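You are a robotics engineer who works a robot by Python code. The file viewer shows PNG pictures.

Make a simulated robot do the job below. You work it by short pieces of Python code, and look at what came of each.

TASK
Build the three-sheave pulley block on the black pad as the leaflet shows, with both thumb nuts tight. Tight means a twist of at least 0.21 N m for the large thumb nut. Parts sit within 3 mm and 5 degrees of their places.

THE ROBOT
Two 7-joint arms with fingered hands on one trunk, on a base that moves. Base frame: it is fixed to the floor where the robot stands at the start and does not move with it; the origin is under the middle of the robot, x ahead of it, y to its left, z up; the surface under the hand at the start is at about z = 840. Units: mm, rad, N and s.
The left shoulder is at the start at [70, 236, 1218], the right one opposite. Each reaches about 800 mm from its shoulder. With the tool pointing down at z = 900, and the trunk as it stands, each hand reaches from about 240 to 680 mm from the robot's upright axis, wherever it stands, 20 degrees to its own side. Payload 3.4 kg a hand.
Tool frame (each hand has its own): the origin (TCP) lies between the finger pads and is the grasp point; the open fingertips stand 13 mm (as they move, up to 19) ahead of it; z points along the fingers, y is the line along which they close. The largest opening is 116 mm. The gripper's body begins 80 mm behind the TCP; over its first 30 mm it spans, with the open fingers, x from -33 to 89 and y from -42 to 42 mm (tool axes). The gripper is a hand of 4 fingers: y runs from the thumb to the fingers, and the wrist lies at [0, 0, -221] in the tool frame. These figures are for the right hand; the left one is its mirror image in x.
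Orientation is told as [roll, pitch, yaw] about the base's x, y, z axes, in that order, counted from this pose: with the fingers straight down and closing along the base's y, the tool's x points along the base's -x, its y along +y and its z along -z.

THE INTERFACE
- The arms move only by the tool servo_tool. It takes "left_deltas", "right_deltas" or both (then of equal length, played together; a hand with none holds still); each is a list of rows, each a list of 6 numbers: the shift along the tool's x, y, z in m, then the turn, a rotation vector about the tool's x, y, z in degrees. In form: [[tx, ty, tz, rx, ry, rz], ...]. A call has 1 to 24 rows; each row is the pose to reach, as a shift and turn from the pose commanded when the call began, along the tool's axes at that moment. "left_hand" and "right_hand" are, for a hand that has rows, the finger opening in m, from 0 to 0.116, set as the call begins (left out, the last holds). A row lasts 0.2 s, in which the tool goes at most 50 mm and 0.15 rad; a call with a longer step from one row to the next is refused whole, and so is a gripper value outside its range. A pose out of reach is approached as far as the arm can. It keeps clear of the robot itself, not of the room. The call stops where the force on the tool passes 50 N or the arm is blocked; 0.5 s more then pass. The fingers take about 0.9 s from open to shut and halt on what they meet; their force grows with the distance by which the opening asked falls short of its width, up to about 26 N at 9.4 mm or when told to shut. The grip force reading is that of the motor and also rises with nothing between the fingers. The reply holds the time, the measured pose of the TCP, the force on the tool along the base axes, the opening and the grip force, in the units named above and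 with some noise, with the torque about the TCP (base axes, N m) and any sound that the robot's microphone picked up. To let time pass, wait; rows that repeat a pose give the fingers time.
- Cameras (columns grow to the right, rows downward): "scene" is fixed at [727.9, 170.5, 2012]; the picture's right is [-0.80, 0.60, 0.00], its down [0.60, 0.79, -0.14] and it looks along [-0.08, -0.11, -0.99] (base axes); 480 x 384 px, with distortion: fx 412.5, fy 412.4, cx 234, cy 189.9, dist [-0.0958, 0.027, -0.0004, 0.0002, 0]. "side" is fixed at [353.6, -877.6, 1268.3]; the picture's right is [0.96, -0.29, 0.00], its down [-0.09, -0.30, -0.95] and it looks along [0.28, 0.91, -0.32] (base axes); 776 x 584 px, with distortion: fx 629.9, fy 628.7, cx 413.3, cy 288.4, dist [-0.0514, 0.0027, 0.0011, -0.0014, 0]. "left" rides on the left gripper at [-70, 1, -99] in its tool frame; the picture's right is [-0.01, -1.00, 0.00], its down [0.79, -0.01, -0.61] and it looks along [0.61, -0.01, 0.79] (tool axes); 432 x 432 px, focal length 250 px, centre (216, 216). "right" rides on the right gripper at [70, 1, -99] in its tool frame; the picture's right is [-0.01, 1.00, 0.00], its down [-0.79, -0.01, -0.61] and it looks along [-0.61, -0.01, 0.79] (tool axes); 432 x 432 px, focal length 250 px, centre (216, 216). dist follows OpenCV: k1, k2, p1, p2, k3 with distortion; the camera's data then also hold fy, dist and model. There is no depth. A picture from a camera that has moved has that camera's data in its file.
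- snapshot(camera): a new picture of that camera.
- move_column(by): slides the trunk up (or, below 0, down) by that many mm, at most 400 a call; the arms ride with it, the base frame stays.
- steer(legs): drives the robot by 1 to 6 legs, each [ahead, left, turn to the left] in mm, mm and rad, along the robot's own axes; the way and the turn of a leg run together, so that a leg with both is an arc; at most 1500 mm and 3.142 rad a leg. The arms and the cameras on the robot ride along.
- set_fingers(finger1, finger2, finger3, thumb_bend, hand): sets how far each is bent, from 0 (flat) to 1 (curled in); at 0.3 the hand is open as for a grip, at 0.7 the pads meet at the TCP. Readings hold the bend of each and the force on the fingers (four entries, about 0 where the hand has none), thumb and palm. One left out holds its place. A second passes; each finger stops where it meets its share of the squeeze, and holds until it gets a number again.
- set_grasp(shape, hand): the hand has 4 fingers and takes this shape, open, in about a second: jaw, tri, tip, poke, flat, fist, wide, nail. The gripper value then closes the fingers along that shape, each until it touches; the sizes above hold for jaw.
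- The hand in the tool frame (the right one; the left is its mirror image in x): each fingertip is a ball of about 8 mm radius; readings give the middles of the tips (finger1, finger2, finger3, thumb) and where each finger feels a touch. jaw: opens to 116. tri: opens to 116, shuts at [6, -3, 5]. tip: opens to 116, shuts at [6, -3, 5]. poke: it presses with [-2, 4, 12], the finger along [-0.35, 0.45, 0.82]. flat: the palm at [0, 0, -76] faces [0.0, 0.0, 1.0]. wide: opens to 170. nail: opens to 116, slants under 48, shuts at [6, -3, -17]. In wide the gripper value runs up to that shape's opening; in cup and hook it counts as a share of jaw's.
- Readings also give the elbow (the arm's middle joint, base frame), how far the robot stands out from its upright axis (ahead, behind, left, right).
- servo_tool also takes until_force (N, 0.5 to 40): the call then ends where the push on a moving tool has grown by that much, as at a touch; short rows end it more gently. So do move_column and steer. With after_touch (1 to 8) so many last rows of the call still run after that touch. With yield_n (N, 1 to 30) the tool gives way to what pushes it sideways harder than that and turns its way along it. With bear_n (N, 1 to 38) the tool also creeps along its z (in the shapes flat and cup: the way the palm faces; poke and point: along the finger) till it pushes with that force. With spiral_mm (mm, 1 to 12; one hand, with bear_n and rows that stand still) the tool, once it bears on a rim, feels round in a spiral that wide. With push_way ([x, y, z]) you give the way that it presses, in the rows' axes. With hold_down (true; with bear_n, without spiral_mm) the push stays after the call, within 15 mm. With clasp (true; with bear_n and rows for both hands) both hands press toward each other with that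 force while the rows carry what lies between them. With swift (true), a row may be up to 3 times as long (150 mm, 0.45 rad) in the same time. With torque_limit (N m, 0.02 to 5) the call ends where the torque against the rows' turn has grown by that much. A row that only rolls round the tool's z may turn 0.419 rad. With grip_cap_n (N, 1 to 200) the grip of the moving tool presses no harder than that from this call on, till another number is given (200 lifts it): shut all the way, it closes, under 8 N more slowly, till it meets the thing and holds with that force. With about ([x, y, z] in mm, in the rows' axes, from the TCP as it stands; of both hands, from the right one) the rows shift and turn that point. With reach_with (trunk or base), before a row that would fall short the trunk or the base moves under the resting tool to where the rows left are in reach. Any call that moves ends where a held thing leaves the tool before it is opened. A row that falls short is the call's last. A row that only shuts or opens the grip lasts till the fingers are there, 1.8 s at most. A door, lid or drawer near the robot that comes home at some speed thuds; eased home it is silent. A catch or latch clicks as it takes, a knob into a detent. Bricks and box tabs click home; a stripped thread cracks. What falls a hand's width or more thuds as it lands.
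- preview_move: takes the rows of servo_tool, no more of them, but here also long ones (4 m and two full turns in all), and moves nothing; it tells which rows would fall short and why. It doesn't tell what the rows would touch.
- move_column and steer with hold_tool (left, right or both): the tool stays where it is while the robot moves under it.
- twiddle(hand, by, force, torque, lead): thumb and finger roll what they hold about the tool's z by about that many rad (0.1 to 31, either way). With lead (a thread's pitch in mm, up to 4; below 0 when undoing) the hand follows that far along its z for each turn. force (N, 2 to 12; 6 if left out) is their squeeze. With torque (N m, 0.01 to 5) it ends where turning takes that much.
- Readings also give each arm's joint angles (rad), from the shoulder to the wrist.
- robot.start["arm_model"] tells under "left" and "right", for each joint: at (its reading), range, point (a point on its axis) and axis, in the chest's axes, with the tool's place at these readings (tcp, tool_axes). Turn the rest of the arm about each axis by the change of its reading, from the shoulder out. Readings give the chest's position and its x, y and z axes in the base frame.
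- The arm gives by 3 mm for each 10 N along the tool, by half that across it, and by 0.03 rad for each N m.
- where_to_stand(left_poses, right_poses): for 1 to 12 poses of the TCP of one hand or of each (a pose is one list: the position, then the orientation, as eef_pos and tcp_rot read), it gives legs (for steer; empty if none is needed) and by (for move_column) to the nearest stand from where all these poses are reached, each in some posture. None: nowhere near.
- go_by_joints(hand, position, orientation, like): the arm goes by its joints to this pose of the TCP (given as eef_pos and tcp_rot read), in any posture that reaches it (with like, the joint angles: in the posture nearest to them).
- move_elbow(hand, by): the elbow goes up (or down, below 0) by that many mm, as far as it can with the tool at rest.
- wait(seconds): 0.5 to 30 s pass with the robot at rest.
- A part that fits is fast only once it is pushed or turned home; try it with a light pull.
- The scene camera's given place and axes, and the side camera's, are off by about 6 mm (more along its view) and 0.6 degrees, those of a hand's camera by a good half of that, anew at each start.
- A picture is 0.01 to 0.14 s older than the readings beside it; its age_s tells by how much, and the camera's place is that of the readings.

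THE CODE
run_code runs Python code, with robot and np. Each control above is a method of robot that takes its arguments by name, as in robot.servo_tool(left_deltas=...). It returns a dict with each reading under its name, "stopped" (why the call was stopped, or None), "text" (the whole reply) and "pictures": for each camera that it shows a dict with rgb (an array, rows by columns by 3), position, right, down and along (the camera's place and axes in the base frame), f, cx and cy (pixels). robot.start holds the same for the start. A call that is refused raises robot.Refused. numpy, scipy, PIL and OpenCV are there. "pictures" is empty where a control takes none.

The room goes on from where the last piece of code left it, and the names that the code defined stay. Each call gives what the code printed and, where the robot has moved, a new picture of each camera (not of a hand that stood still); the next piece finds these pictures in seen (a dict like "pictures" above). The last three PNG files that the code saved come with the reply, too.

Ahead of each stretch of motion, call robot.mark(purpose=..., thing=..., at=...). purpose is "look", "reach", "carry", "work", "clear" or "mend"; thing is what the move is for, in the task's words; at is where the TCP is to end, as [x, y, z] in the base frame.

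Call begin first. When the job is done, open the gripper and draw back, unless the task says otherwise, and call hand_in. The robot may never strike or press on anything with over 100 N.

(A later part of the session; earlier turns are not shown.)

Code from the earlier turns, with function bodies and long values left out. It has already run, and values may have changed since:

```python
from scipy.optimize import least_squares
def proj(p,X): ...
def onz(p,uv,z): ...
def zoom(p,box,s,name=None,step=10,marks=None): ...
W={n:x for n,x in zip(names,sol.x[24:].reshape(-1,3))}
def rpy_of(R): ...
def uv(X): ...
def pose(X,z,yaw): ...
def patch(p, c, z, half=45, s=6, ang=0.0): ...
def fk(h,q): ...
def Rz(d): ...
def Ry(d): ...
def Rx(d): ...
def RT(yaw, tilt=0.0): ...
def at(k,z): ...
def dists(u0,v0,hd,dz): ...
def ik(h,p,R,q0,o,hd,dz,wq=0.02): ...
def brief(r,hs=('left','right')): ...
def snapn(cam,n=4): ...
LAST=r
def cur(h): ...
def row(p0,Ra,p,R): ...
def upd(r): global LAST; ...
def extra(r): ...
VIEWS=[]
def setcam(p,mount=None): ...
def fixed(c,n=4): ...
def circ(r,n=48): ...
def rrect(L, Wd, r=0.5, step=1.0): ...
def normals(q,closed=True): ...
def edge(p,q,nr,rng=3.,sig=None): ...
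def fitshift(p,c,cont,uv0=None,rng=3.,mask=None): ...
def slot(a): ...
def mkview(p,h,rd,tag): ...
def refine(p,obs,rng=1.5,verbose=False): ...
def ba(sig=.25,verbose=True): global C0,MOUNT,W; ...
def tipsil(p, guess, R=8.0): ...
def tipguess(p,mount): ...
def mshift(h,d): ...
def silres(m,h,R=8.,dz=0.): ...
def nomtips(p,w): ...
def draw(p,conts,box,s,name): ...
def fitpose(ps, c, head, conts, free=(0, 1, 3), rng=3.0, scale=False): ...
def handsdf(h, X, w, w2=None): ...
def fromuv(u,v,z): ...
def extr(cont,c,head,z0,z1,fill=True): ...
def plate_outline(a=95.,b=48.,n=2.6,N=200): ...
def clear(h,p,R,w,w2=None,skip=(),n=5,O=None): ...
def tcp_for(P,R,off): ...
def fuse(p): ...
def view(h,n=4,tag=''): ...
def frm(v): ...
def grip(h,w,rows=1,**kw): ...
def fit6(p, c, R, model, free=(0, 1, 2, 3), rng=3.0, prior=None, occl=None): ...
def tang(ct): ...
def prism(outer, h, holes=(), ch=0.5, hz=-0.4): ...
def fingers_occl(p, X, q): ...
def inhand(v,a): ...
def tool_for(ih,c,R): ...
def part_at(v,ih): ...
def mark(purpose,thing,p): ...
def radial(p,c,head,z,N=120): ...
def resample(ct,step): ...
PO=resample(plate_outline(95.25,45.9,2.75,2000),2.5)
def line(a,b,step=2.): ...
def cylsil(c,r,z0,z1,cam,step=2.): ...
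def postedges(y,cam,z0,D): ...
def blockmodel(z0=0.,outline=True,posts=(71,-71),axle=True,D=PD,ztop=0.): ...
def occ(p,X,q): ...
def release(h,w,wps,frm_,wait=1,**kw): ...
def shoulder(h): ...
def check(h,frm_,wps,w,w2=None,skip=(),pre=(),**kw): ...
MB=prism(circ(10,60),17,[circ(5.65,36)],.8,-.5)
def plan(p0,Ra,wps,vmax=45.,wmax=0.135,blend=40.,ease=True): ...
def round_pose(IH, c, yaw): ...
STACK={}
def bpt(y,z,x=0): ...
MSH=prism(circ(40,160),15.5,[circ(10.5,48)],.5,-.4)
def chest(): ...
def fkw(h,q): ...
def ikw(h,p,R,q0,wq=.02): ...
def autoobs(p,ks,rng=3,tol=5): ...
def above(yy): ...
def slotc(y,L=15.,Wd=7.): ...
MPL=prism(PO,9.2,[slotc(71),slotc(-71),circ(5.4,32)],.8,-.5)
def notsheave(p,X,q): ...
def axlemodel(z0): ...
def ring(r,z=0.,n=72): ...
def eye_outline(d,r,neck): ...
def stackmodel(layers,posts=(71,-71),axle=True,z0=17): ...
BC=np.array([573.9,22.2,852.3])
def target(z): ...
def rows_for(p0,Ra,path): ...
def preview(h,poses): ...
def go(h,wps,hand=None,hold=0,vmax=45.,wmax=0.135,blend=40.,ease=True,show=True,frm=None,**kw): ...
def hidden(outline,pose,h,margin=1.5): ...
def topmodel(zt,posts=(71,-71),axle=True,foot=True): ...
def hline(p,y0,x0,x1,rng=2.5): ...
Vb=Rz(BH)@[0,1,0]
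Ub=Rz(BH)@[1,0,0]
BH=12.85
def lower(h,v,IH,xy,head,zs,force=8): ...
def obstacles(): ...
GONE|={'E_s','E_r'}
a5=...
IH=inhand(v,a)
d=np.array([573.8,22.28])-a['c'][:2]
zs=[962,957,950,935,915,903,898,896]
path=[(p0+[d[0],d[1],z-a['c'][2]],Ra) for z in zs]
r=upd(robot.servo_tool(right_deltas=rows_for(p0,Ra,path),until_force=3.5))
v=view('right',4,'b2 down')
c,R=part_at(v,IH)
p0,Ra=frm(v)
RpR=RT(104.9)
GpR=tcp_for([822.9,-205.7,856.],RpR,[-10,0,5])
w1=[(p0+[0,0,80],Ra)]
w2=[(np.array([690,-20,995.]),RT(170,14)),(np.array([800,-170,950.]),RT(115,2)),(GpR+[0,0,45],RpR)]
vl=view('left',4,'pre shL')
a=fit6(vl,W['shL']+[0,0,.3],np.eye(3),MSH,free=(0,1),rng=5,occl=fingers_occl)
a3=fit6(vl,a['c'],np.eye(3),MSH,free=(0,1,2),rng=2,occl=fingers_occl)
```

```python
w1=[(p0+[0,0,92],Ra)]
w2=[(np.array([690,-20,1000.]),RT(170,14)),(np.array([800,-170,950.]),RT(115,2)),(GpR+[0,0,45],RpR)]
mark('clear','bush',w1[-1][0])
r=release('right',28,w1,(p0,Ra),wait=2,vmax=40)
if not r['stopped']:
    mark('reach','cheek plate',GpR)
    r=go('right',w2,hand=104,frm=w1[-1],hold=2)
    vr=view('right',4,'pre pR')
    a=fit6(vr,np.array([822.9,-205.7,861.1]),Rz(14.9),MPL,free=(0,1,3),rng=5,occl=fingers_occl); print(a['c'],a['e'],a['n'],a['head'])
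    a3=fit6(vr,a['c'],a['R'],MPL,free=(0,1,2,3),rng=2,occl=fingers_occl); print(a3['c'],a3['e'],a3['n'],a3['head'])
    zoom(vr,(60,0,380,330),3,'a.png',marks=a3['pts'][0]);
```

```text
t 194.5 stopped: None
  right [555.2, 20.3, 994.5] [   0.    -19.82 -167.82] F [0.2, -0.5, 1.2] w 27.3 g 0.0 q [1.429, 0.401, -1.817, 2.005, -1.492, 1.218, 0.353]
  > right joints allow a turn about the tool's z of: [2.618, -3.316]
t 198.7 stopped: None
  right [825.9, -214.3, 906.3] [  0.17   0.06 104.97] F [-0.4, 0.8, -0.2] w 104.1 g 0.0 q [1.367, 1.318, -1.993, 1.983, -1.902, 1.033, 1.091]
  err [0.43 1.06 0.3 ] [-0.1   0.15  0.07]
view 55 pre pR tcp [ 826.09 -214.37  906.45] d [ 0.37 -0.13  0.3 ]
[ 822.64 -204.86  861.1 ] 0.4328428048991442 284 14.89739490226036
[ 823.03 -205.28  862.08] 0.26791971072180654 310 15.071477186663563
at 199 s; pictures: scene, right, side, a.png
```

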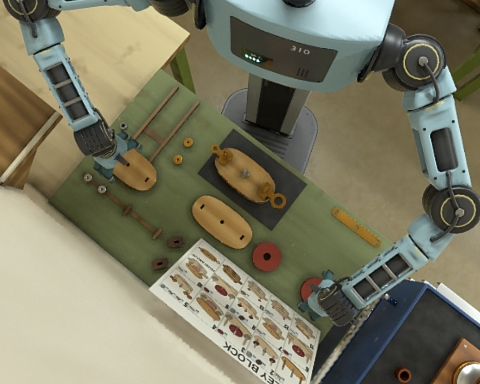

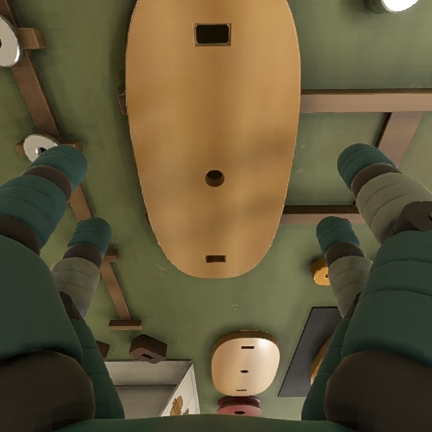

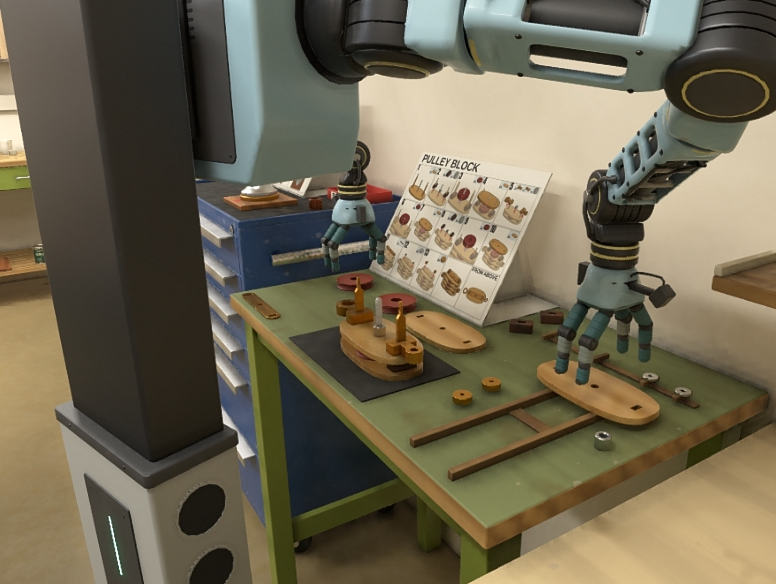

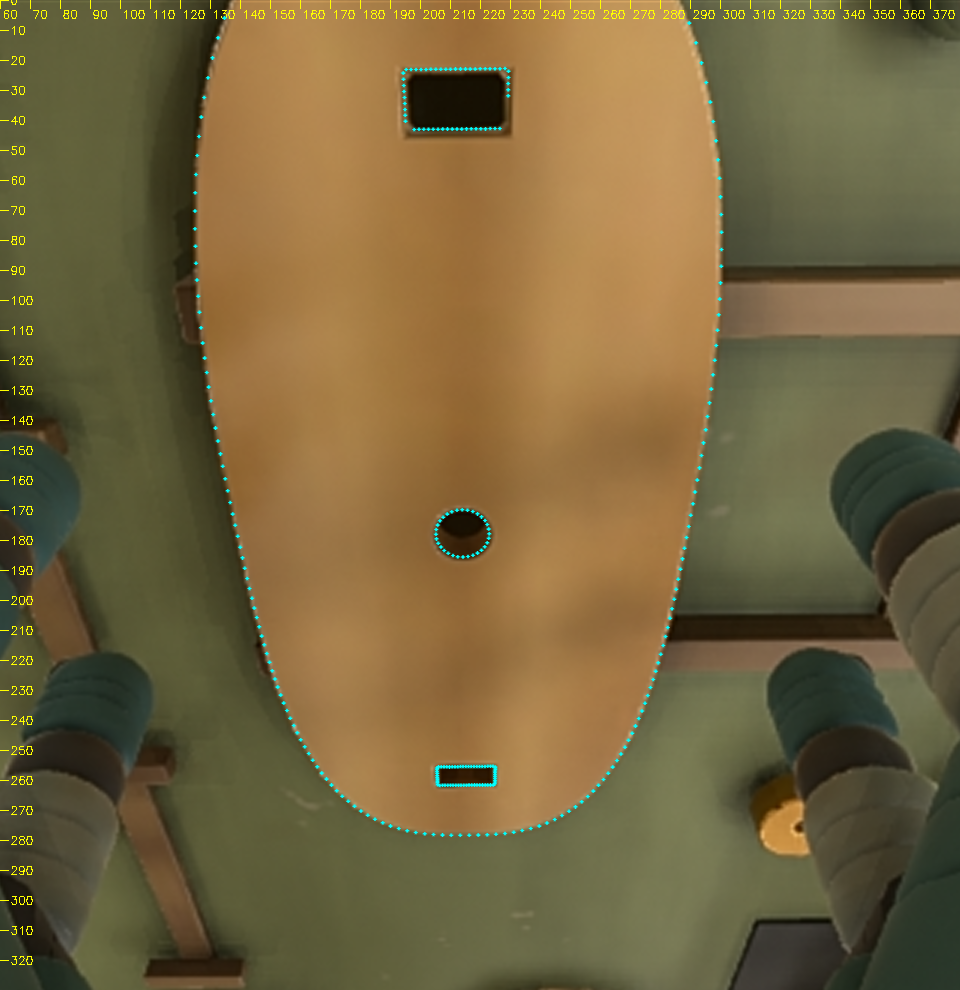

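```python
for y in (93.5,112,213.5,223): print(np.round((onz(vr,[330,y],852.)-a3['c'])@a3['R'],1))
pR_fit=a3
Gs=np.array([616.42,399.65,855.3-1.4]); RsL=RT(103)
mark('reach','sheave',Gs)
r=go('left',[(Gs,RsL)],frm=frm(vl),vmax=14,hold=1)
r=grip('left',56,grip_cap_n=22)
v=view('left',4,'grip shL')
a=fit6(v,np.array([616.42,399.65,855.3]),np.eye(3),MSH,free=(0,1,2),rng=4,occl=fingers_occl); print(a['c'],a['e'],a['n'])
IH=inhand(v,a); print(IH[0])
zoom(v,(90,60,340,300),3.5,'a.png',marks=a['pts'][0]);
```

```text
[-61.9 -44.4 -10.1]
[-64.5 -35.  -10.1]
[-83.4  35.3 -10.1]
[-85.8  44.2 -10.1]
t 199.9 stopped: None
  left [615.6, 398.2, 855.2] [  0.23   0.06 103.02] F [-0.4, 0.0, -0.5] w 88.2 g 0.1 q [1.131, 0.695, -1.669, 1.115, -1.724, 1.086, 0.12]
  err [-0.82 -1.45  1.3 ] [-0.11  0.21  0.02]
t 201.2 stopped: None
  left [615.8, 398.1, 855.2] [  0.23  -0.06 103.13] F [-0.1, 0.5, 0.4] w 63.3 g 21.3 q [1.131, 0.695, -1.67, 1.117, -1.724, 1.084, 0.122]
  tips [[-19.3, 41.6, 5.5], [18.6, 40.3, 5.3], [19.7, -39.9, 5.3], [-19.2, -38.9, 3.6]] ff [18.6, 18.6, 18.0, 0.1, 18.8, 0.0]
  > left joints allow a turn about the tool's z of: [3.142, -2.793]
view 56 grip shL tcp [616.99 399.09 854.7 ] d [ 2.38  1.97 -1.  ]
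[616.86 399.43 855.47] 0.27678180393488766 235
[-0.37  0.05 -0.77]
at 201 s; pictures: scene, left, side, a.png
```

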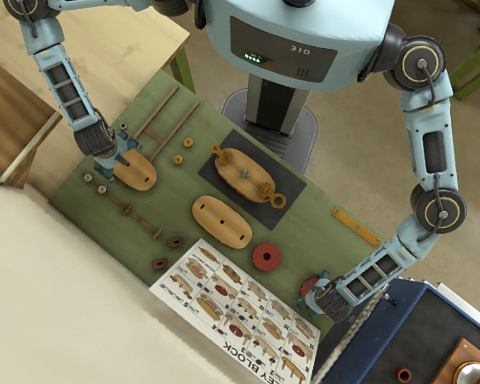

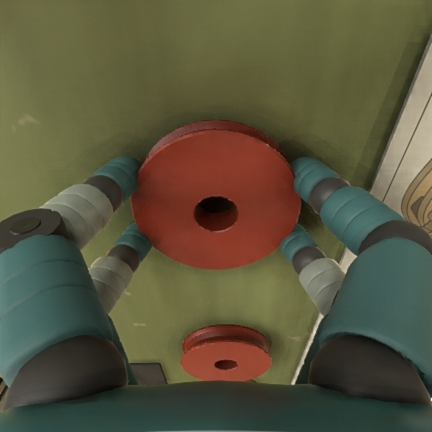

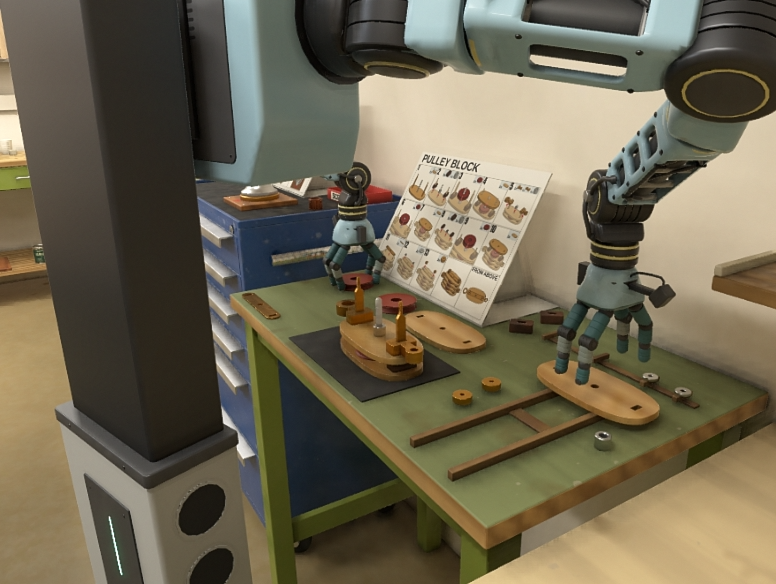

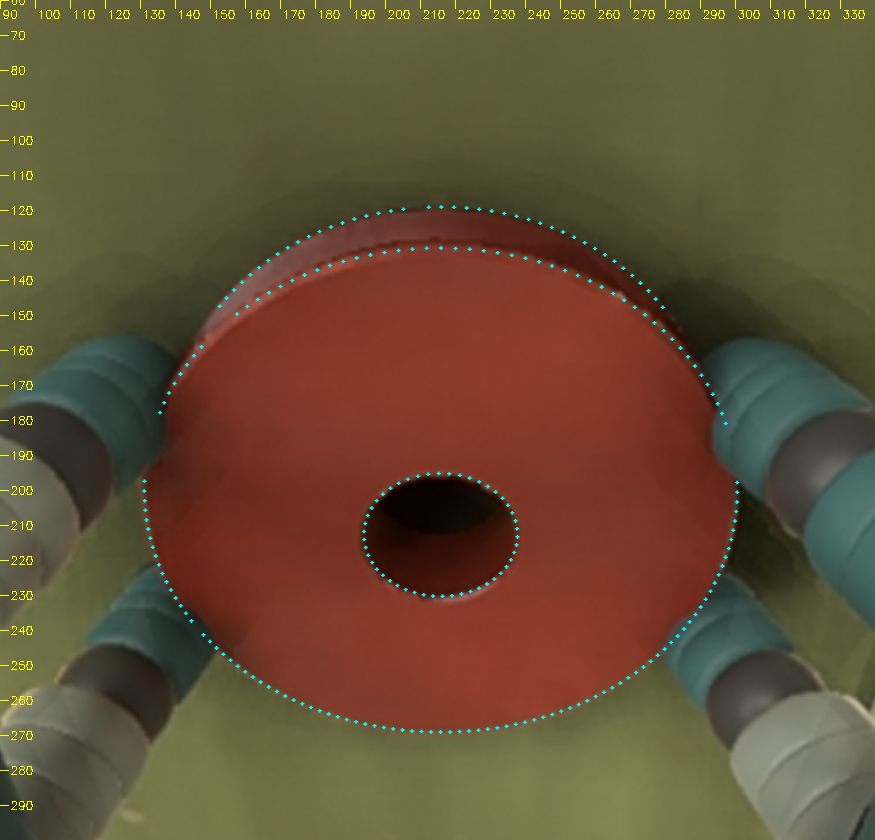

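```python
GONE.add('shL')
p0,Ra=frm(v)
ph,Rh=round_pose(IH,[BC[0],BC[1],973.],103); pe,_=round_pose(IH,[BC[0],BC[1],895.2],103); print(ph,pe)
wps=[(p0+[0,0,45],Ra),(np.array([620,230,985.]),Rh),(np.array([600,70,992.]),Rh),(ph+[2,2,13],Rh),(ph,Rh)]
check('left',(p0,Ra),wps,64,64)
print(clear('left',pe,Rh,88,88))
for p,R in plan(p0,Ra,wps): 
    c=p+R@IH[0]; print(np.round(c,0), round(np.linalg.norm(c[:2]-bpt(71,0)[:2])),end=' | ')
```

```text
[574.02  21.85 972.23] [574.02  21.85 894.43]
14 rows; reach 342 515 clear [((19.1, 'cabinet', 'cam'), 0), ((20.5, 'tipL', 'dist+1+1'), 9), ((21.0, 'tipL', 'dist-1+1'), 8)]
every row is in reach
[(4.4, 'p1', 'dist+1-1'), (17.9, 'sh1', 'dist+1-1'), (29.5, 'base', 'dist+1-1'), (29.6, 'axle', 'prox+1+1'), (34.2, 'tipR', 'blk')]
[617. 399. 874.] 314 | [617. 390. 903.] 305 | [618. 355. 923.] 270 | [618. 317. 942.] 233 | [619. 279. 961.] 197 | [619. 241. 978.] 162 | [616. 201. 987.] 124 | [611. 159. 989.] 86 | [606. 117. 991.] 54 | [599.  76. 992.] 44 | [588.  47. 989.] 54 | [578.  28. 986.] 66 | [575.  23. 978.] 70 | [574.  22. 973.] 71 |
at 201 s; pictures: scene, side
```

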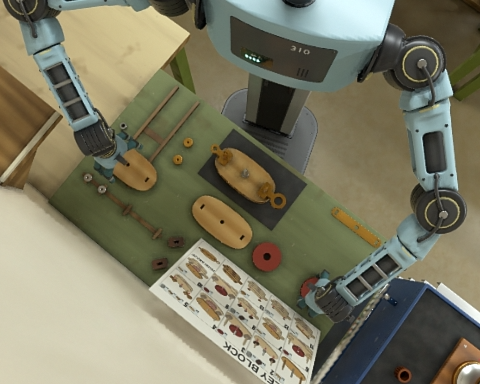

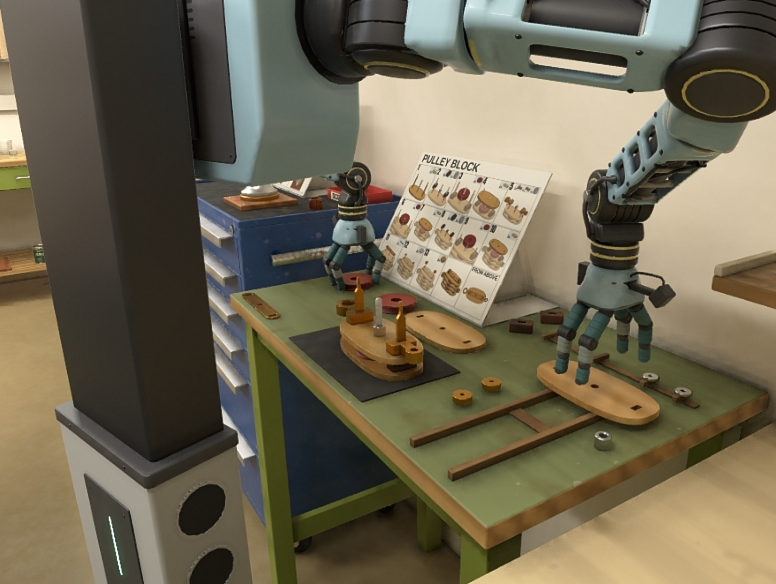

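```python
mark('carry','sheave',pe)
r=go('left',wps,frm=(p0,Ra),hold=3)
v=view('left',4,'shL hover')
c,R=part_at(v,IH)
a=fit6(v,c,R,MSH,free=(0,1,2,4,5),rng=3,prior=[2,2,1,3,2,2],occl=fingers_occl); print(c,a['c'],a['x'],a['e'],a['n'])
oc=hidden(circ(40,60),(a['c'],a['R']),15.5)
b=fit6(v,BC,Rz(BH),topmodel(27.2),free=(0,1,2,3),rng=3,prior=[2,2,2,1,2,2],occl=oc); print('block',b['c'],b['x'],b['e'],b['n'],b['head'])
zoom(v,(90,0,340,280),3.5,'a.png',marks=np.vstack([a['pts'][0],b['pts'][0]]));
```

```text
t 205.4 stopped: None
  left [572.7, 20.0, 972.1] [  0.11  -0.06 103.13] F [0.8, 0.2, -0.3] w 63.0 g 19.7 q [1.222, 0.342, -1.728, 2.087, -1.993, 1.503, 1.431]
  err [-1.32 -1.85 -0.13] [ 0.08 -0.08  0.13]
view 57 shL hover tcp [573.53  20.64 972.23] d [1.67 1.29 0.25]
[573.41  20.99 973.  ] [573.25  20.81 972.93] [-0.16 -0.18 -0.07  0.    0.36 -0.3 ] 0.23167380729616777 237
block [573.06  21.93 841.9 ] [ -0.84  -0.27 -10.4    0.06   0.     0.  ] 0.12827935591693568 116 12.913031650776565
at 205 s; pictures: scene, left, side, a.png
```

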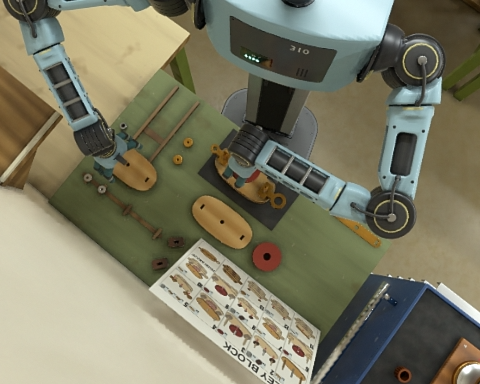

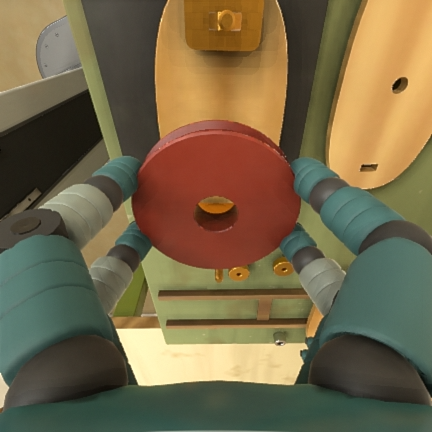

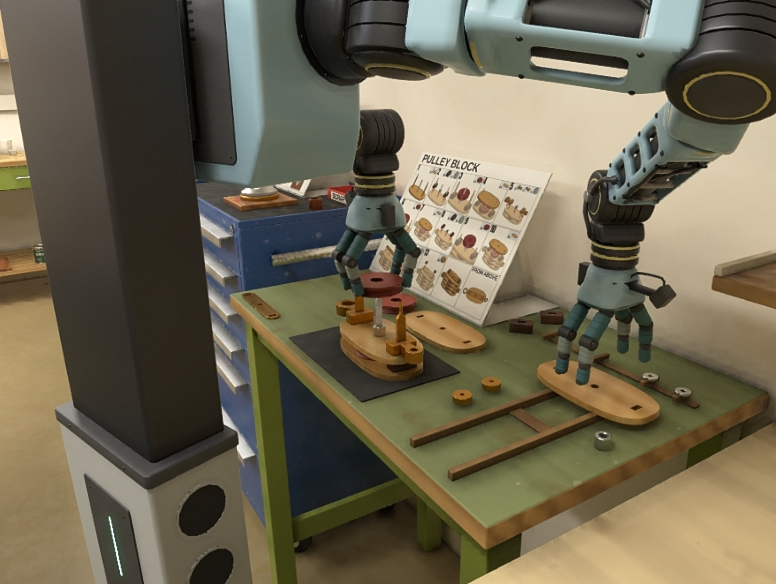

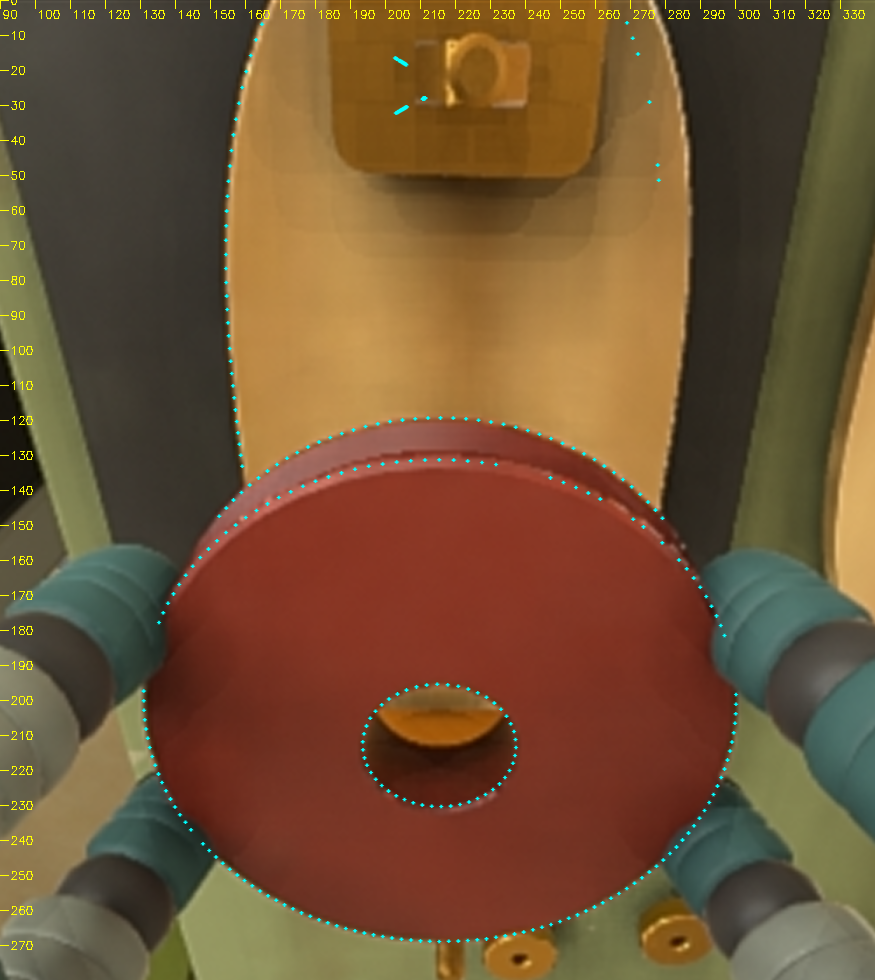

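```python
print('stud tip',onz(v,[225.2,21],957.3), bpt(71,105))
print('shoulder',onz(v,[225,21.3],931), 'eye edge',onz(v,[224,50.5],896.7)+13*Vb)
for dx in (0,3,5):
    b=fit6(v,BC+dx*Ub,Rz(BH),topmodel(27.2,posts=(),axle=False),free=(0,1,3),rng=5,prior=[4,4,2,1,2,2],occl=oc); print('block',b['c'],b['x'],b['e'],b['n'],b['head'])
s=fixed('scene'); 
P=np.vstack([BC+(PO+[0,0,27.2])@Rz(BH).T,[bpt(71,105),bpt(-71,105)]])
zoom(s,(195,120,305,230),8,'b.png',marks=proj(s,P[::2]));
s=fixed('side'); zoom(s,(320,260,440,390),7,'c.png',marks=proj(s,np.vstack([P[::3],P[-2:],[bpt(0,89)]])));
zoom(v,(140,0,300,160),6,'a.png',marks=np.vstack([b['pts'][0],proj(v,np.array([bpt(71,105)]))]));
```

```text
stud tip [559.4   92.73 957.3 ] [558.11  91.42 957.3 ]
shoulder [560.02  93.01 931.  ] eye edge [560.81  93.23 896.7 ]
block [575.33  25.21 852.3 ] [1.43 3.01 0.   0.22 0.   0.  ] 0.4290971712569303 67 13.070046109338046
block [575.47  25.21 852.3 ] [-1.35  2.34  0.    0.37  0.    0.  ] 0.4163593479923863 67 13.216099138201383
block [575.46  25.21 852.3 ] [-3.31  1.88  0.    0.36  0.    0.  ] 0.4252494137643564 67 13.211749538682346
at 205 s; pictures: b.png, c.png, a.png
```

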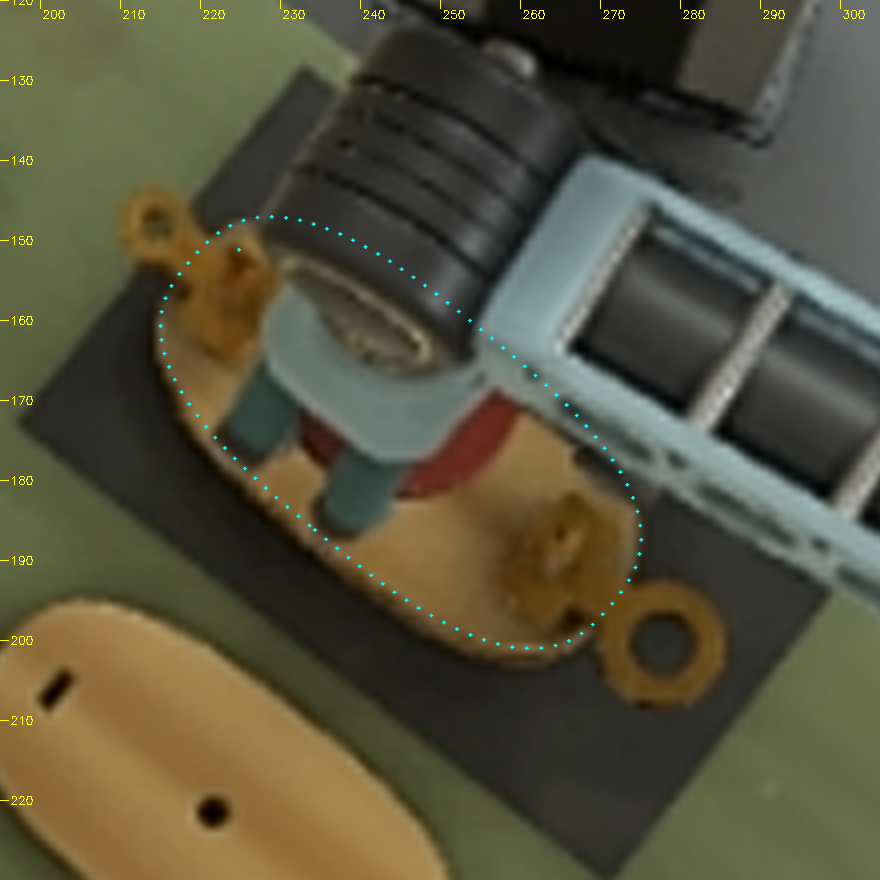

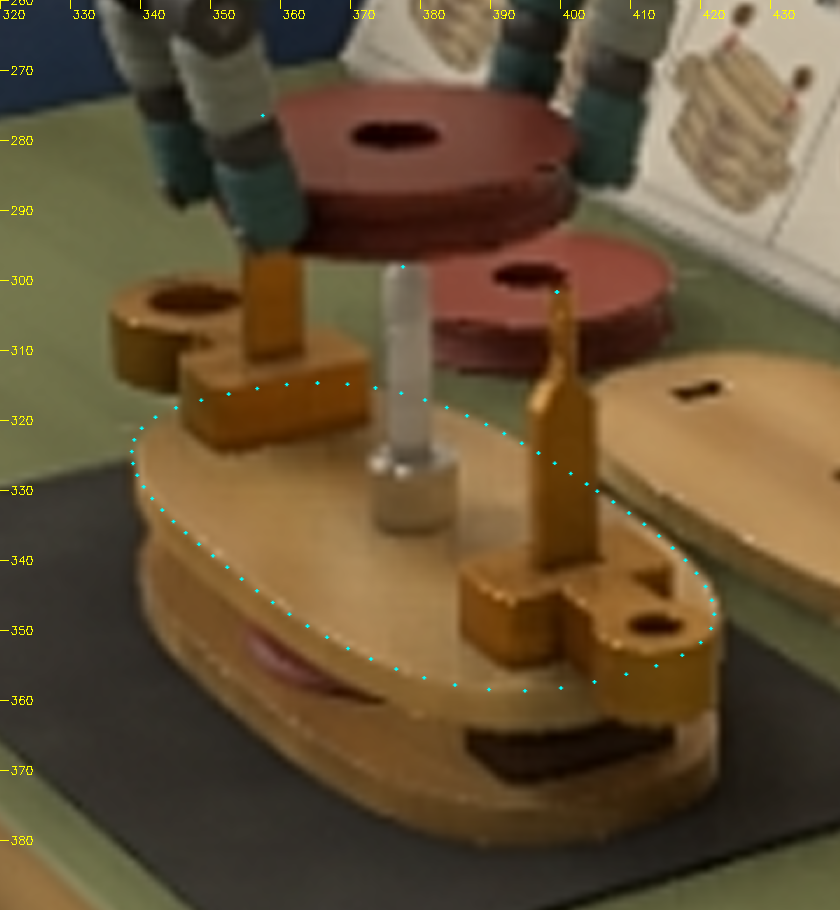

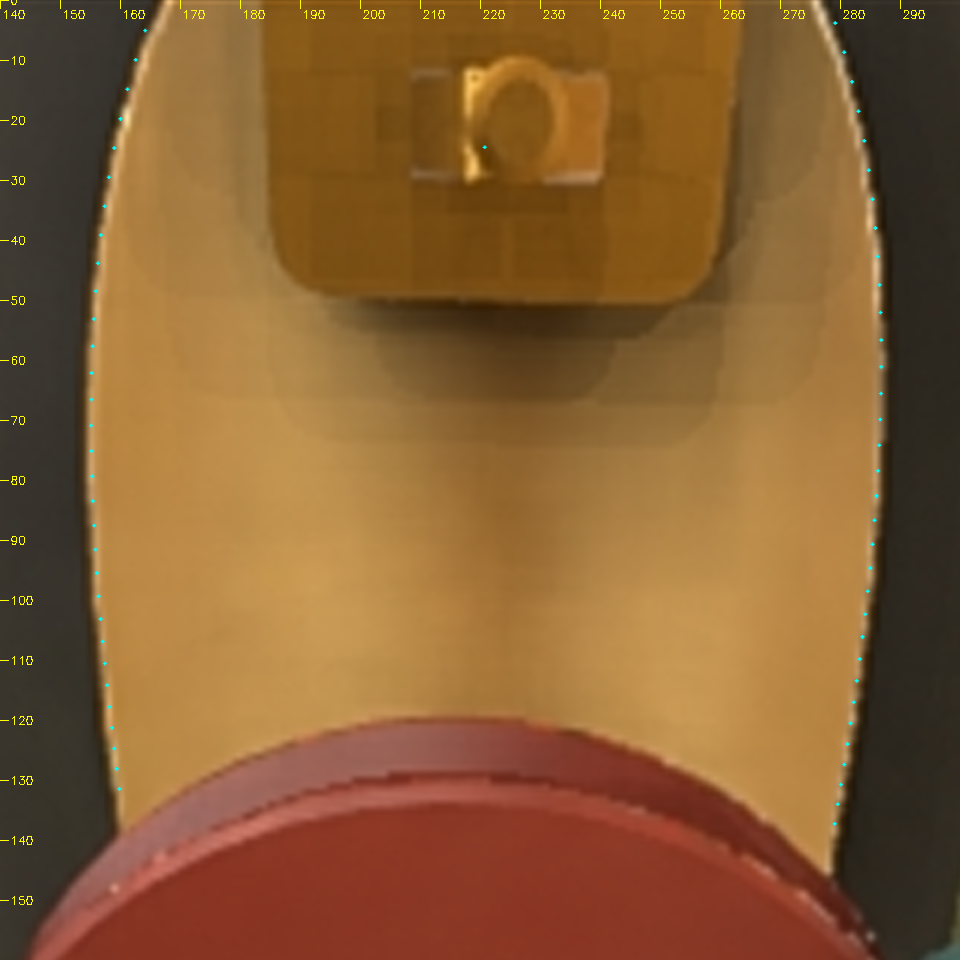

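```python
IH=inhand(v,a)
p0,Ra=frm(v)
xy=np.array([575.2,23.5]); hdS=np.degrees(np.arctan2(a['R'][1,0],a['R'][0,0]))
path=[tool_for(IH,[xy[0],xy[1],z],Rz(hdS)) for z in (966,954,940,927,919,916.5,916.5,916.5)]
r=upd(robot.servo_tool(left_deltas=rows_for(p0,Ra,path))); brief(r,['left']); extra(r)
v=view('left',4,'shL over bush')
c,R=part_at(v,IH)
a=fit6(v,c,R,MSH,free=(0,1,2,4,5),rng=3,prior=[2,2,1,3,2,2],occl=fingers_occl); print(c,a['c'],a['x'],a['e'],a['n'])
b2=fit6(v,np.r_[xy,852.3],Rz(BH),axlemodel(66),free=(0,1),rng=4,prior=[2,2,2,1,2,2]); print('axle',b2['c'],b2['e'],b2['n'])
zoom(v,(170,170,270,290),8,'a.png',marks=np.vstack([a['pts'][0],b2['pts'][0]]));
zoom(v,(170,170,270,290),8,'b.png');
```

```text
t 207.0 stopped: None
  left [574.0, 23.9, 913.7] [  0.69   0.34 102.96] F [-0.4, 0.6, -0.9] w 63.0 g 19.5 q [1.152, 0.333, -1.826, 1.972, -2.089, 1.386, 1.384]
  > left joints allow a turn about the tool's z of: [4.538, -2.269]
view 58 shL over bush tcp [574.73  24.64 913.18] d [ 1.47  1.47 -1.04]
[574.46  24.81 913.89] [574.44  24.64 913.78] [-0.02 -0.17 -0.1   0.   -0.08 -0.33] 0.26693406696558153 229
axle [575.86  23.78 852.3 ] 0.1460071760592211 36
at 207 s; pictures: scene, left, side, a.png, b.png
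```

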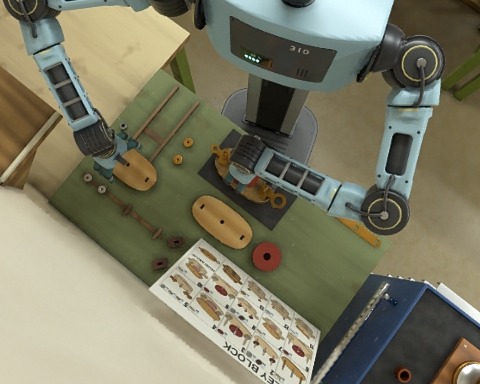

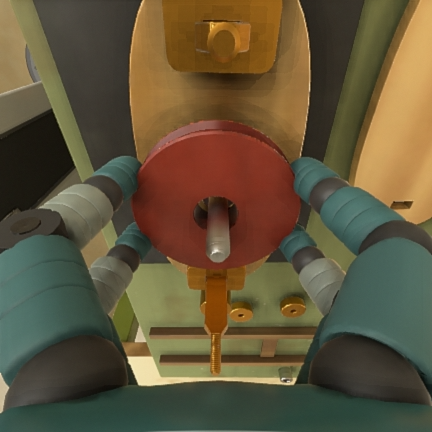

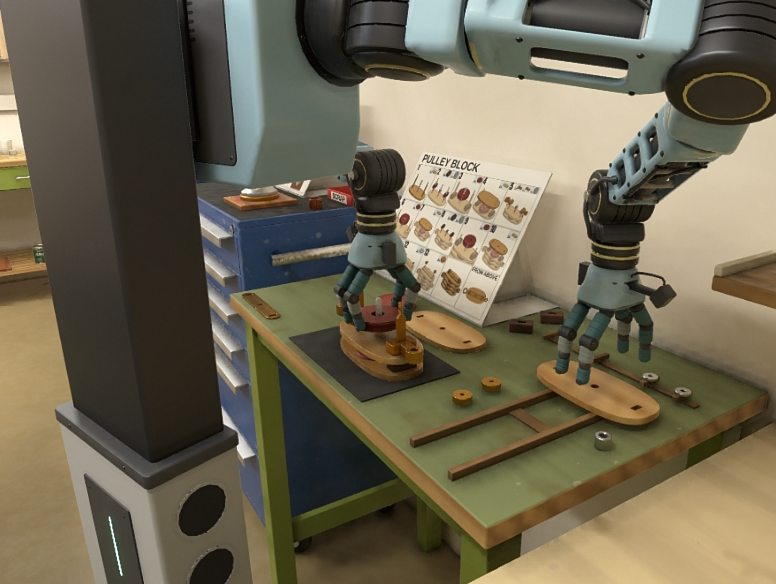

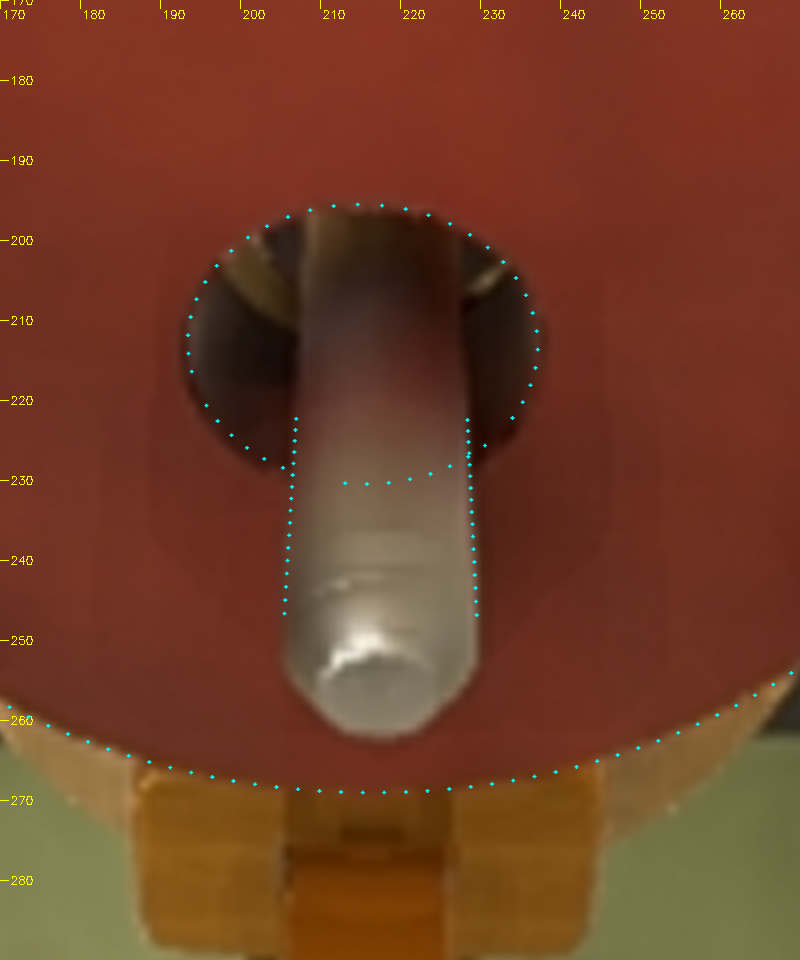

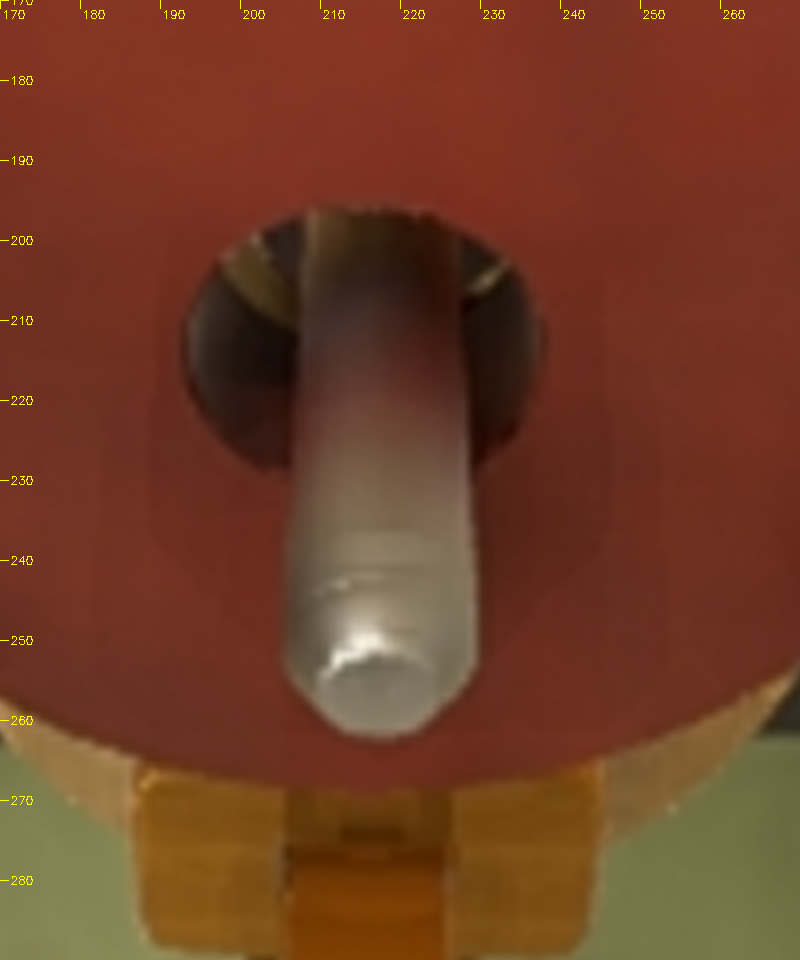

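```python
for z in (940.5,941.5,942.5): print('tip',onz(v,[217.2,256.8],z))
print('stud',onz(v,[223,39],957.3)-71*Vb)
pts=np.array([[201.6,199.8],[203.0,202.5],[205.5,205.0],[229.6,206.0],[231.2,204.8],[232.6,203.2]])
for z in (896.3,):
    X=np.array([onz(v,q,z) for q in pts])[:,:2]
    for r_ in (9.3,9.6,10):
        s=least_squares(lambda c_:np.linalg.norm(X-c_,axis=1)-r_,[575,24]); print(r_,s.x,s.fun)
im=np.clip(v['f32']*2.2,0,255).astype(np.uint8)
zoom(im,(190,190,245,235),16,'a.png',step=5,marks=pts);
zoom(v,(190,10,260,80),10,'b.png',step=5);
```

```text
tip [575.68  24.14 940.5 ]
tip [575.43  25.18 941.5 ]
tip [575.18  26.23 942.5 ]
stud [575.84  24.61 957.3 ]
9.3 [575.88  24.21] [ 0.03  0.06 -0.07 -0.03  0.04  0.02]
9.6 [575.81  24.71] [-0.07  0.05  0.    0.01  0.03 -0.05]
10 [575.72  25.35] [-0.18  0.05  0.1   0.05  0.02 -0.13]
at 207 s; pictures: a.png, b.png
```

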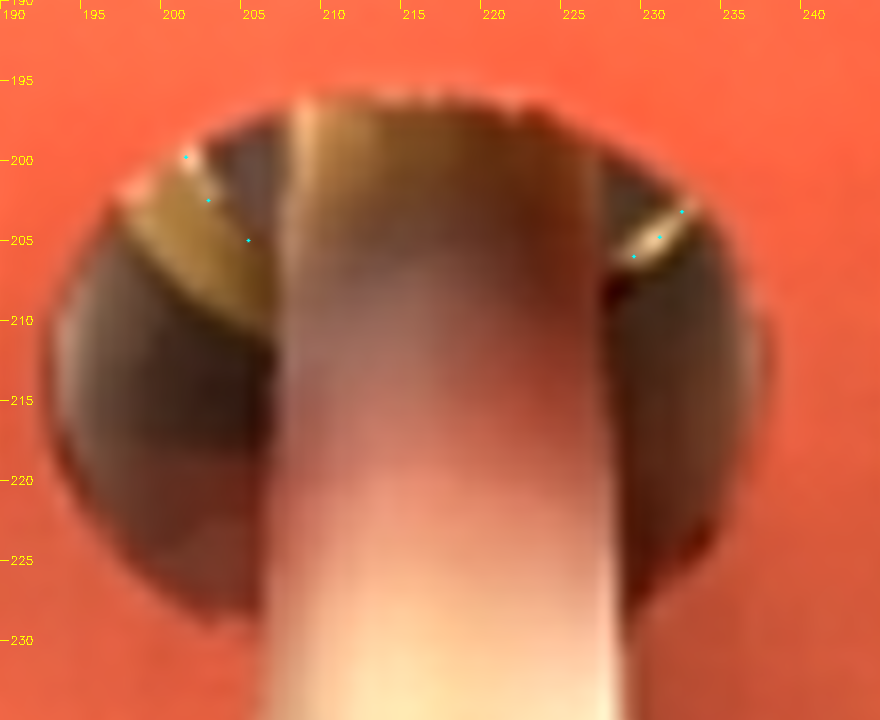

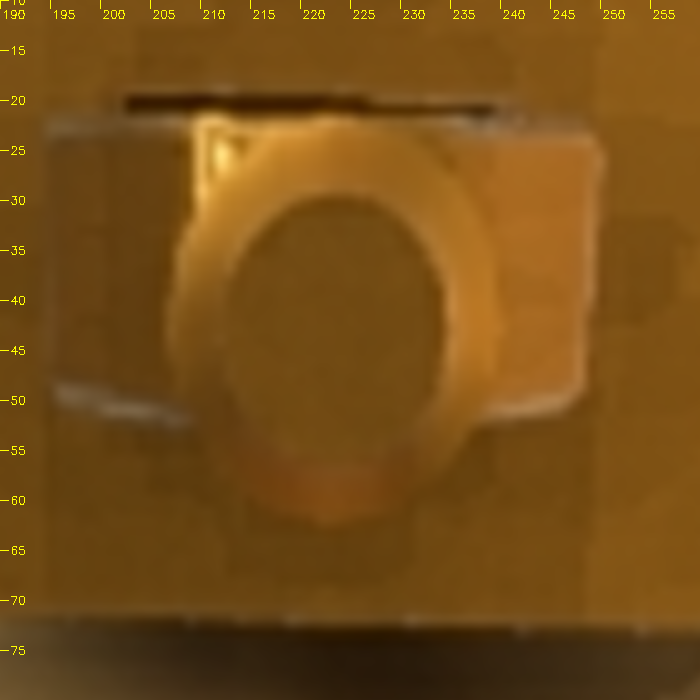

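```python
p0,Ra=frm(v); d=np.array([575.8,24.65])-a['c'][:2]
path=[(p0+[d[0],d[1],z-a['c'][2]],Ra) for z in (913.5,911.5,909,904,899,896,893.5)]
r=upd(robot.servo_tool(left_deltas=rows_for(p0,Ra,path),until_force=9)); brief(r,['left']); extra(r)
v=view('left',4,'shL down'); c,R=part_at(v,IH); print(c)
zoom(v,(170,170,270,290),7,'a.png');
s=fixed('side'); zoom(s,(320,270,440,390),7,'c.png');
```

```text
t 208.6 stopped: stopped in row 5 (left hand): the force on the tool changed by as much as was asked; the commanded pose now lies on the row's line, as far along as the tool got
  left [576.8, 24.4, 911.9] [  0.69   0.34 103.08] F [0.6, -0.5, 0.5] w 63.0 g 19.4 q [1.147, 0.328, -1.827, 1.955, -2.091, 1.379, 1.374]
  > left joints allow a turn about the tool's z of: [4.538, -2.269]
  > stopped in row 5 (left hand): the force on the tool changed by as much as was asked; the commanded pose now lies on the row's line, as far along as the tool got
view 59 shL down tcp [577.3   24.98 911.44] d [ 1.01  1.16 -0.93]
[577.03  25.16 912.14]
at 209 s; pictures: scene, left, side, a.png, c.png
```

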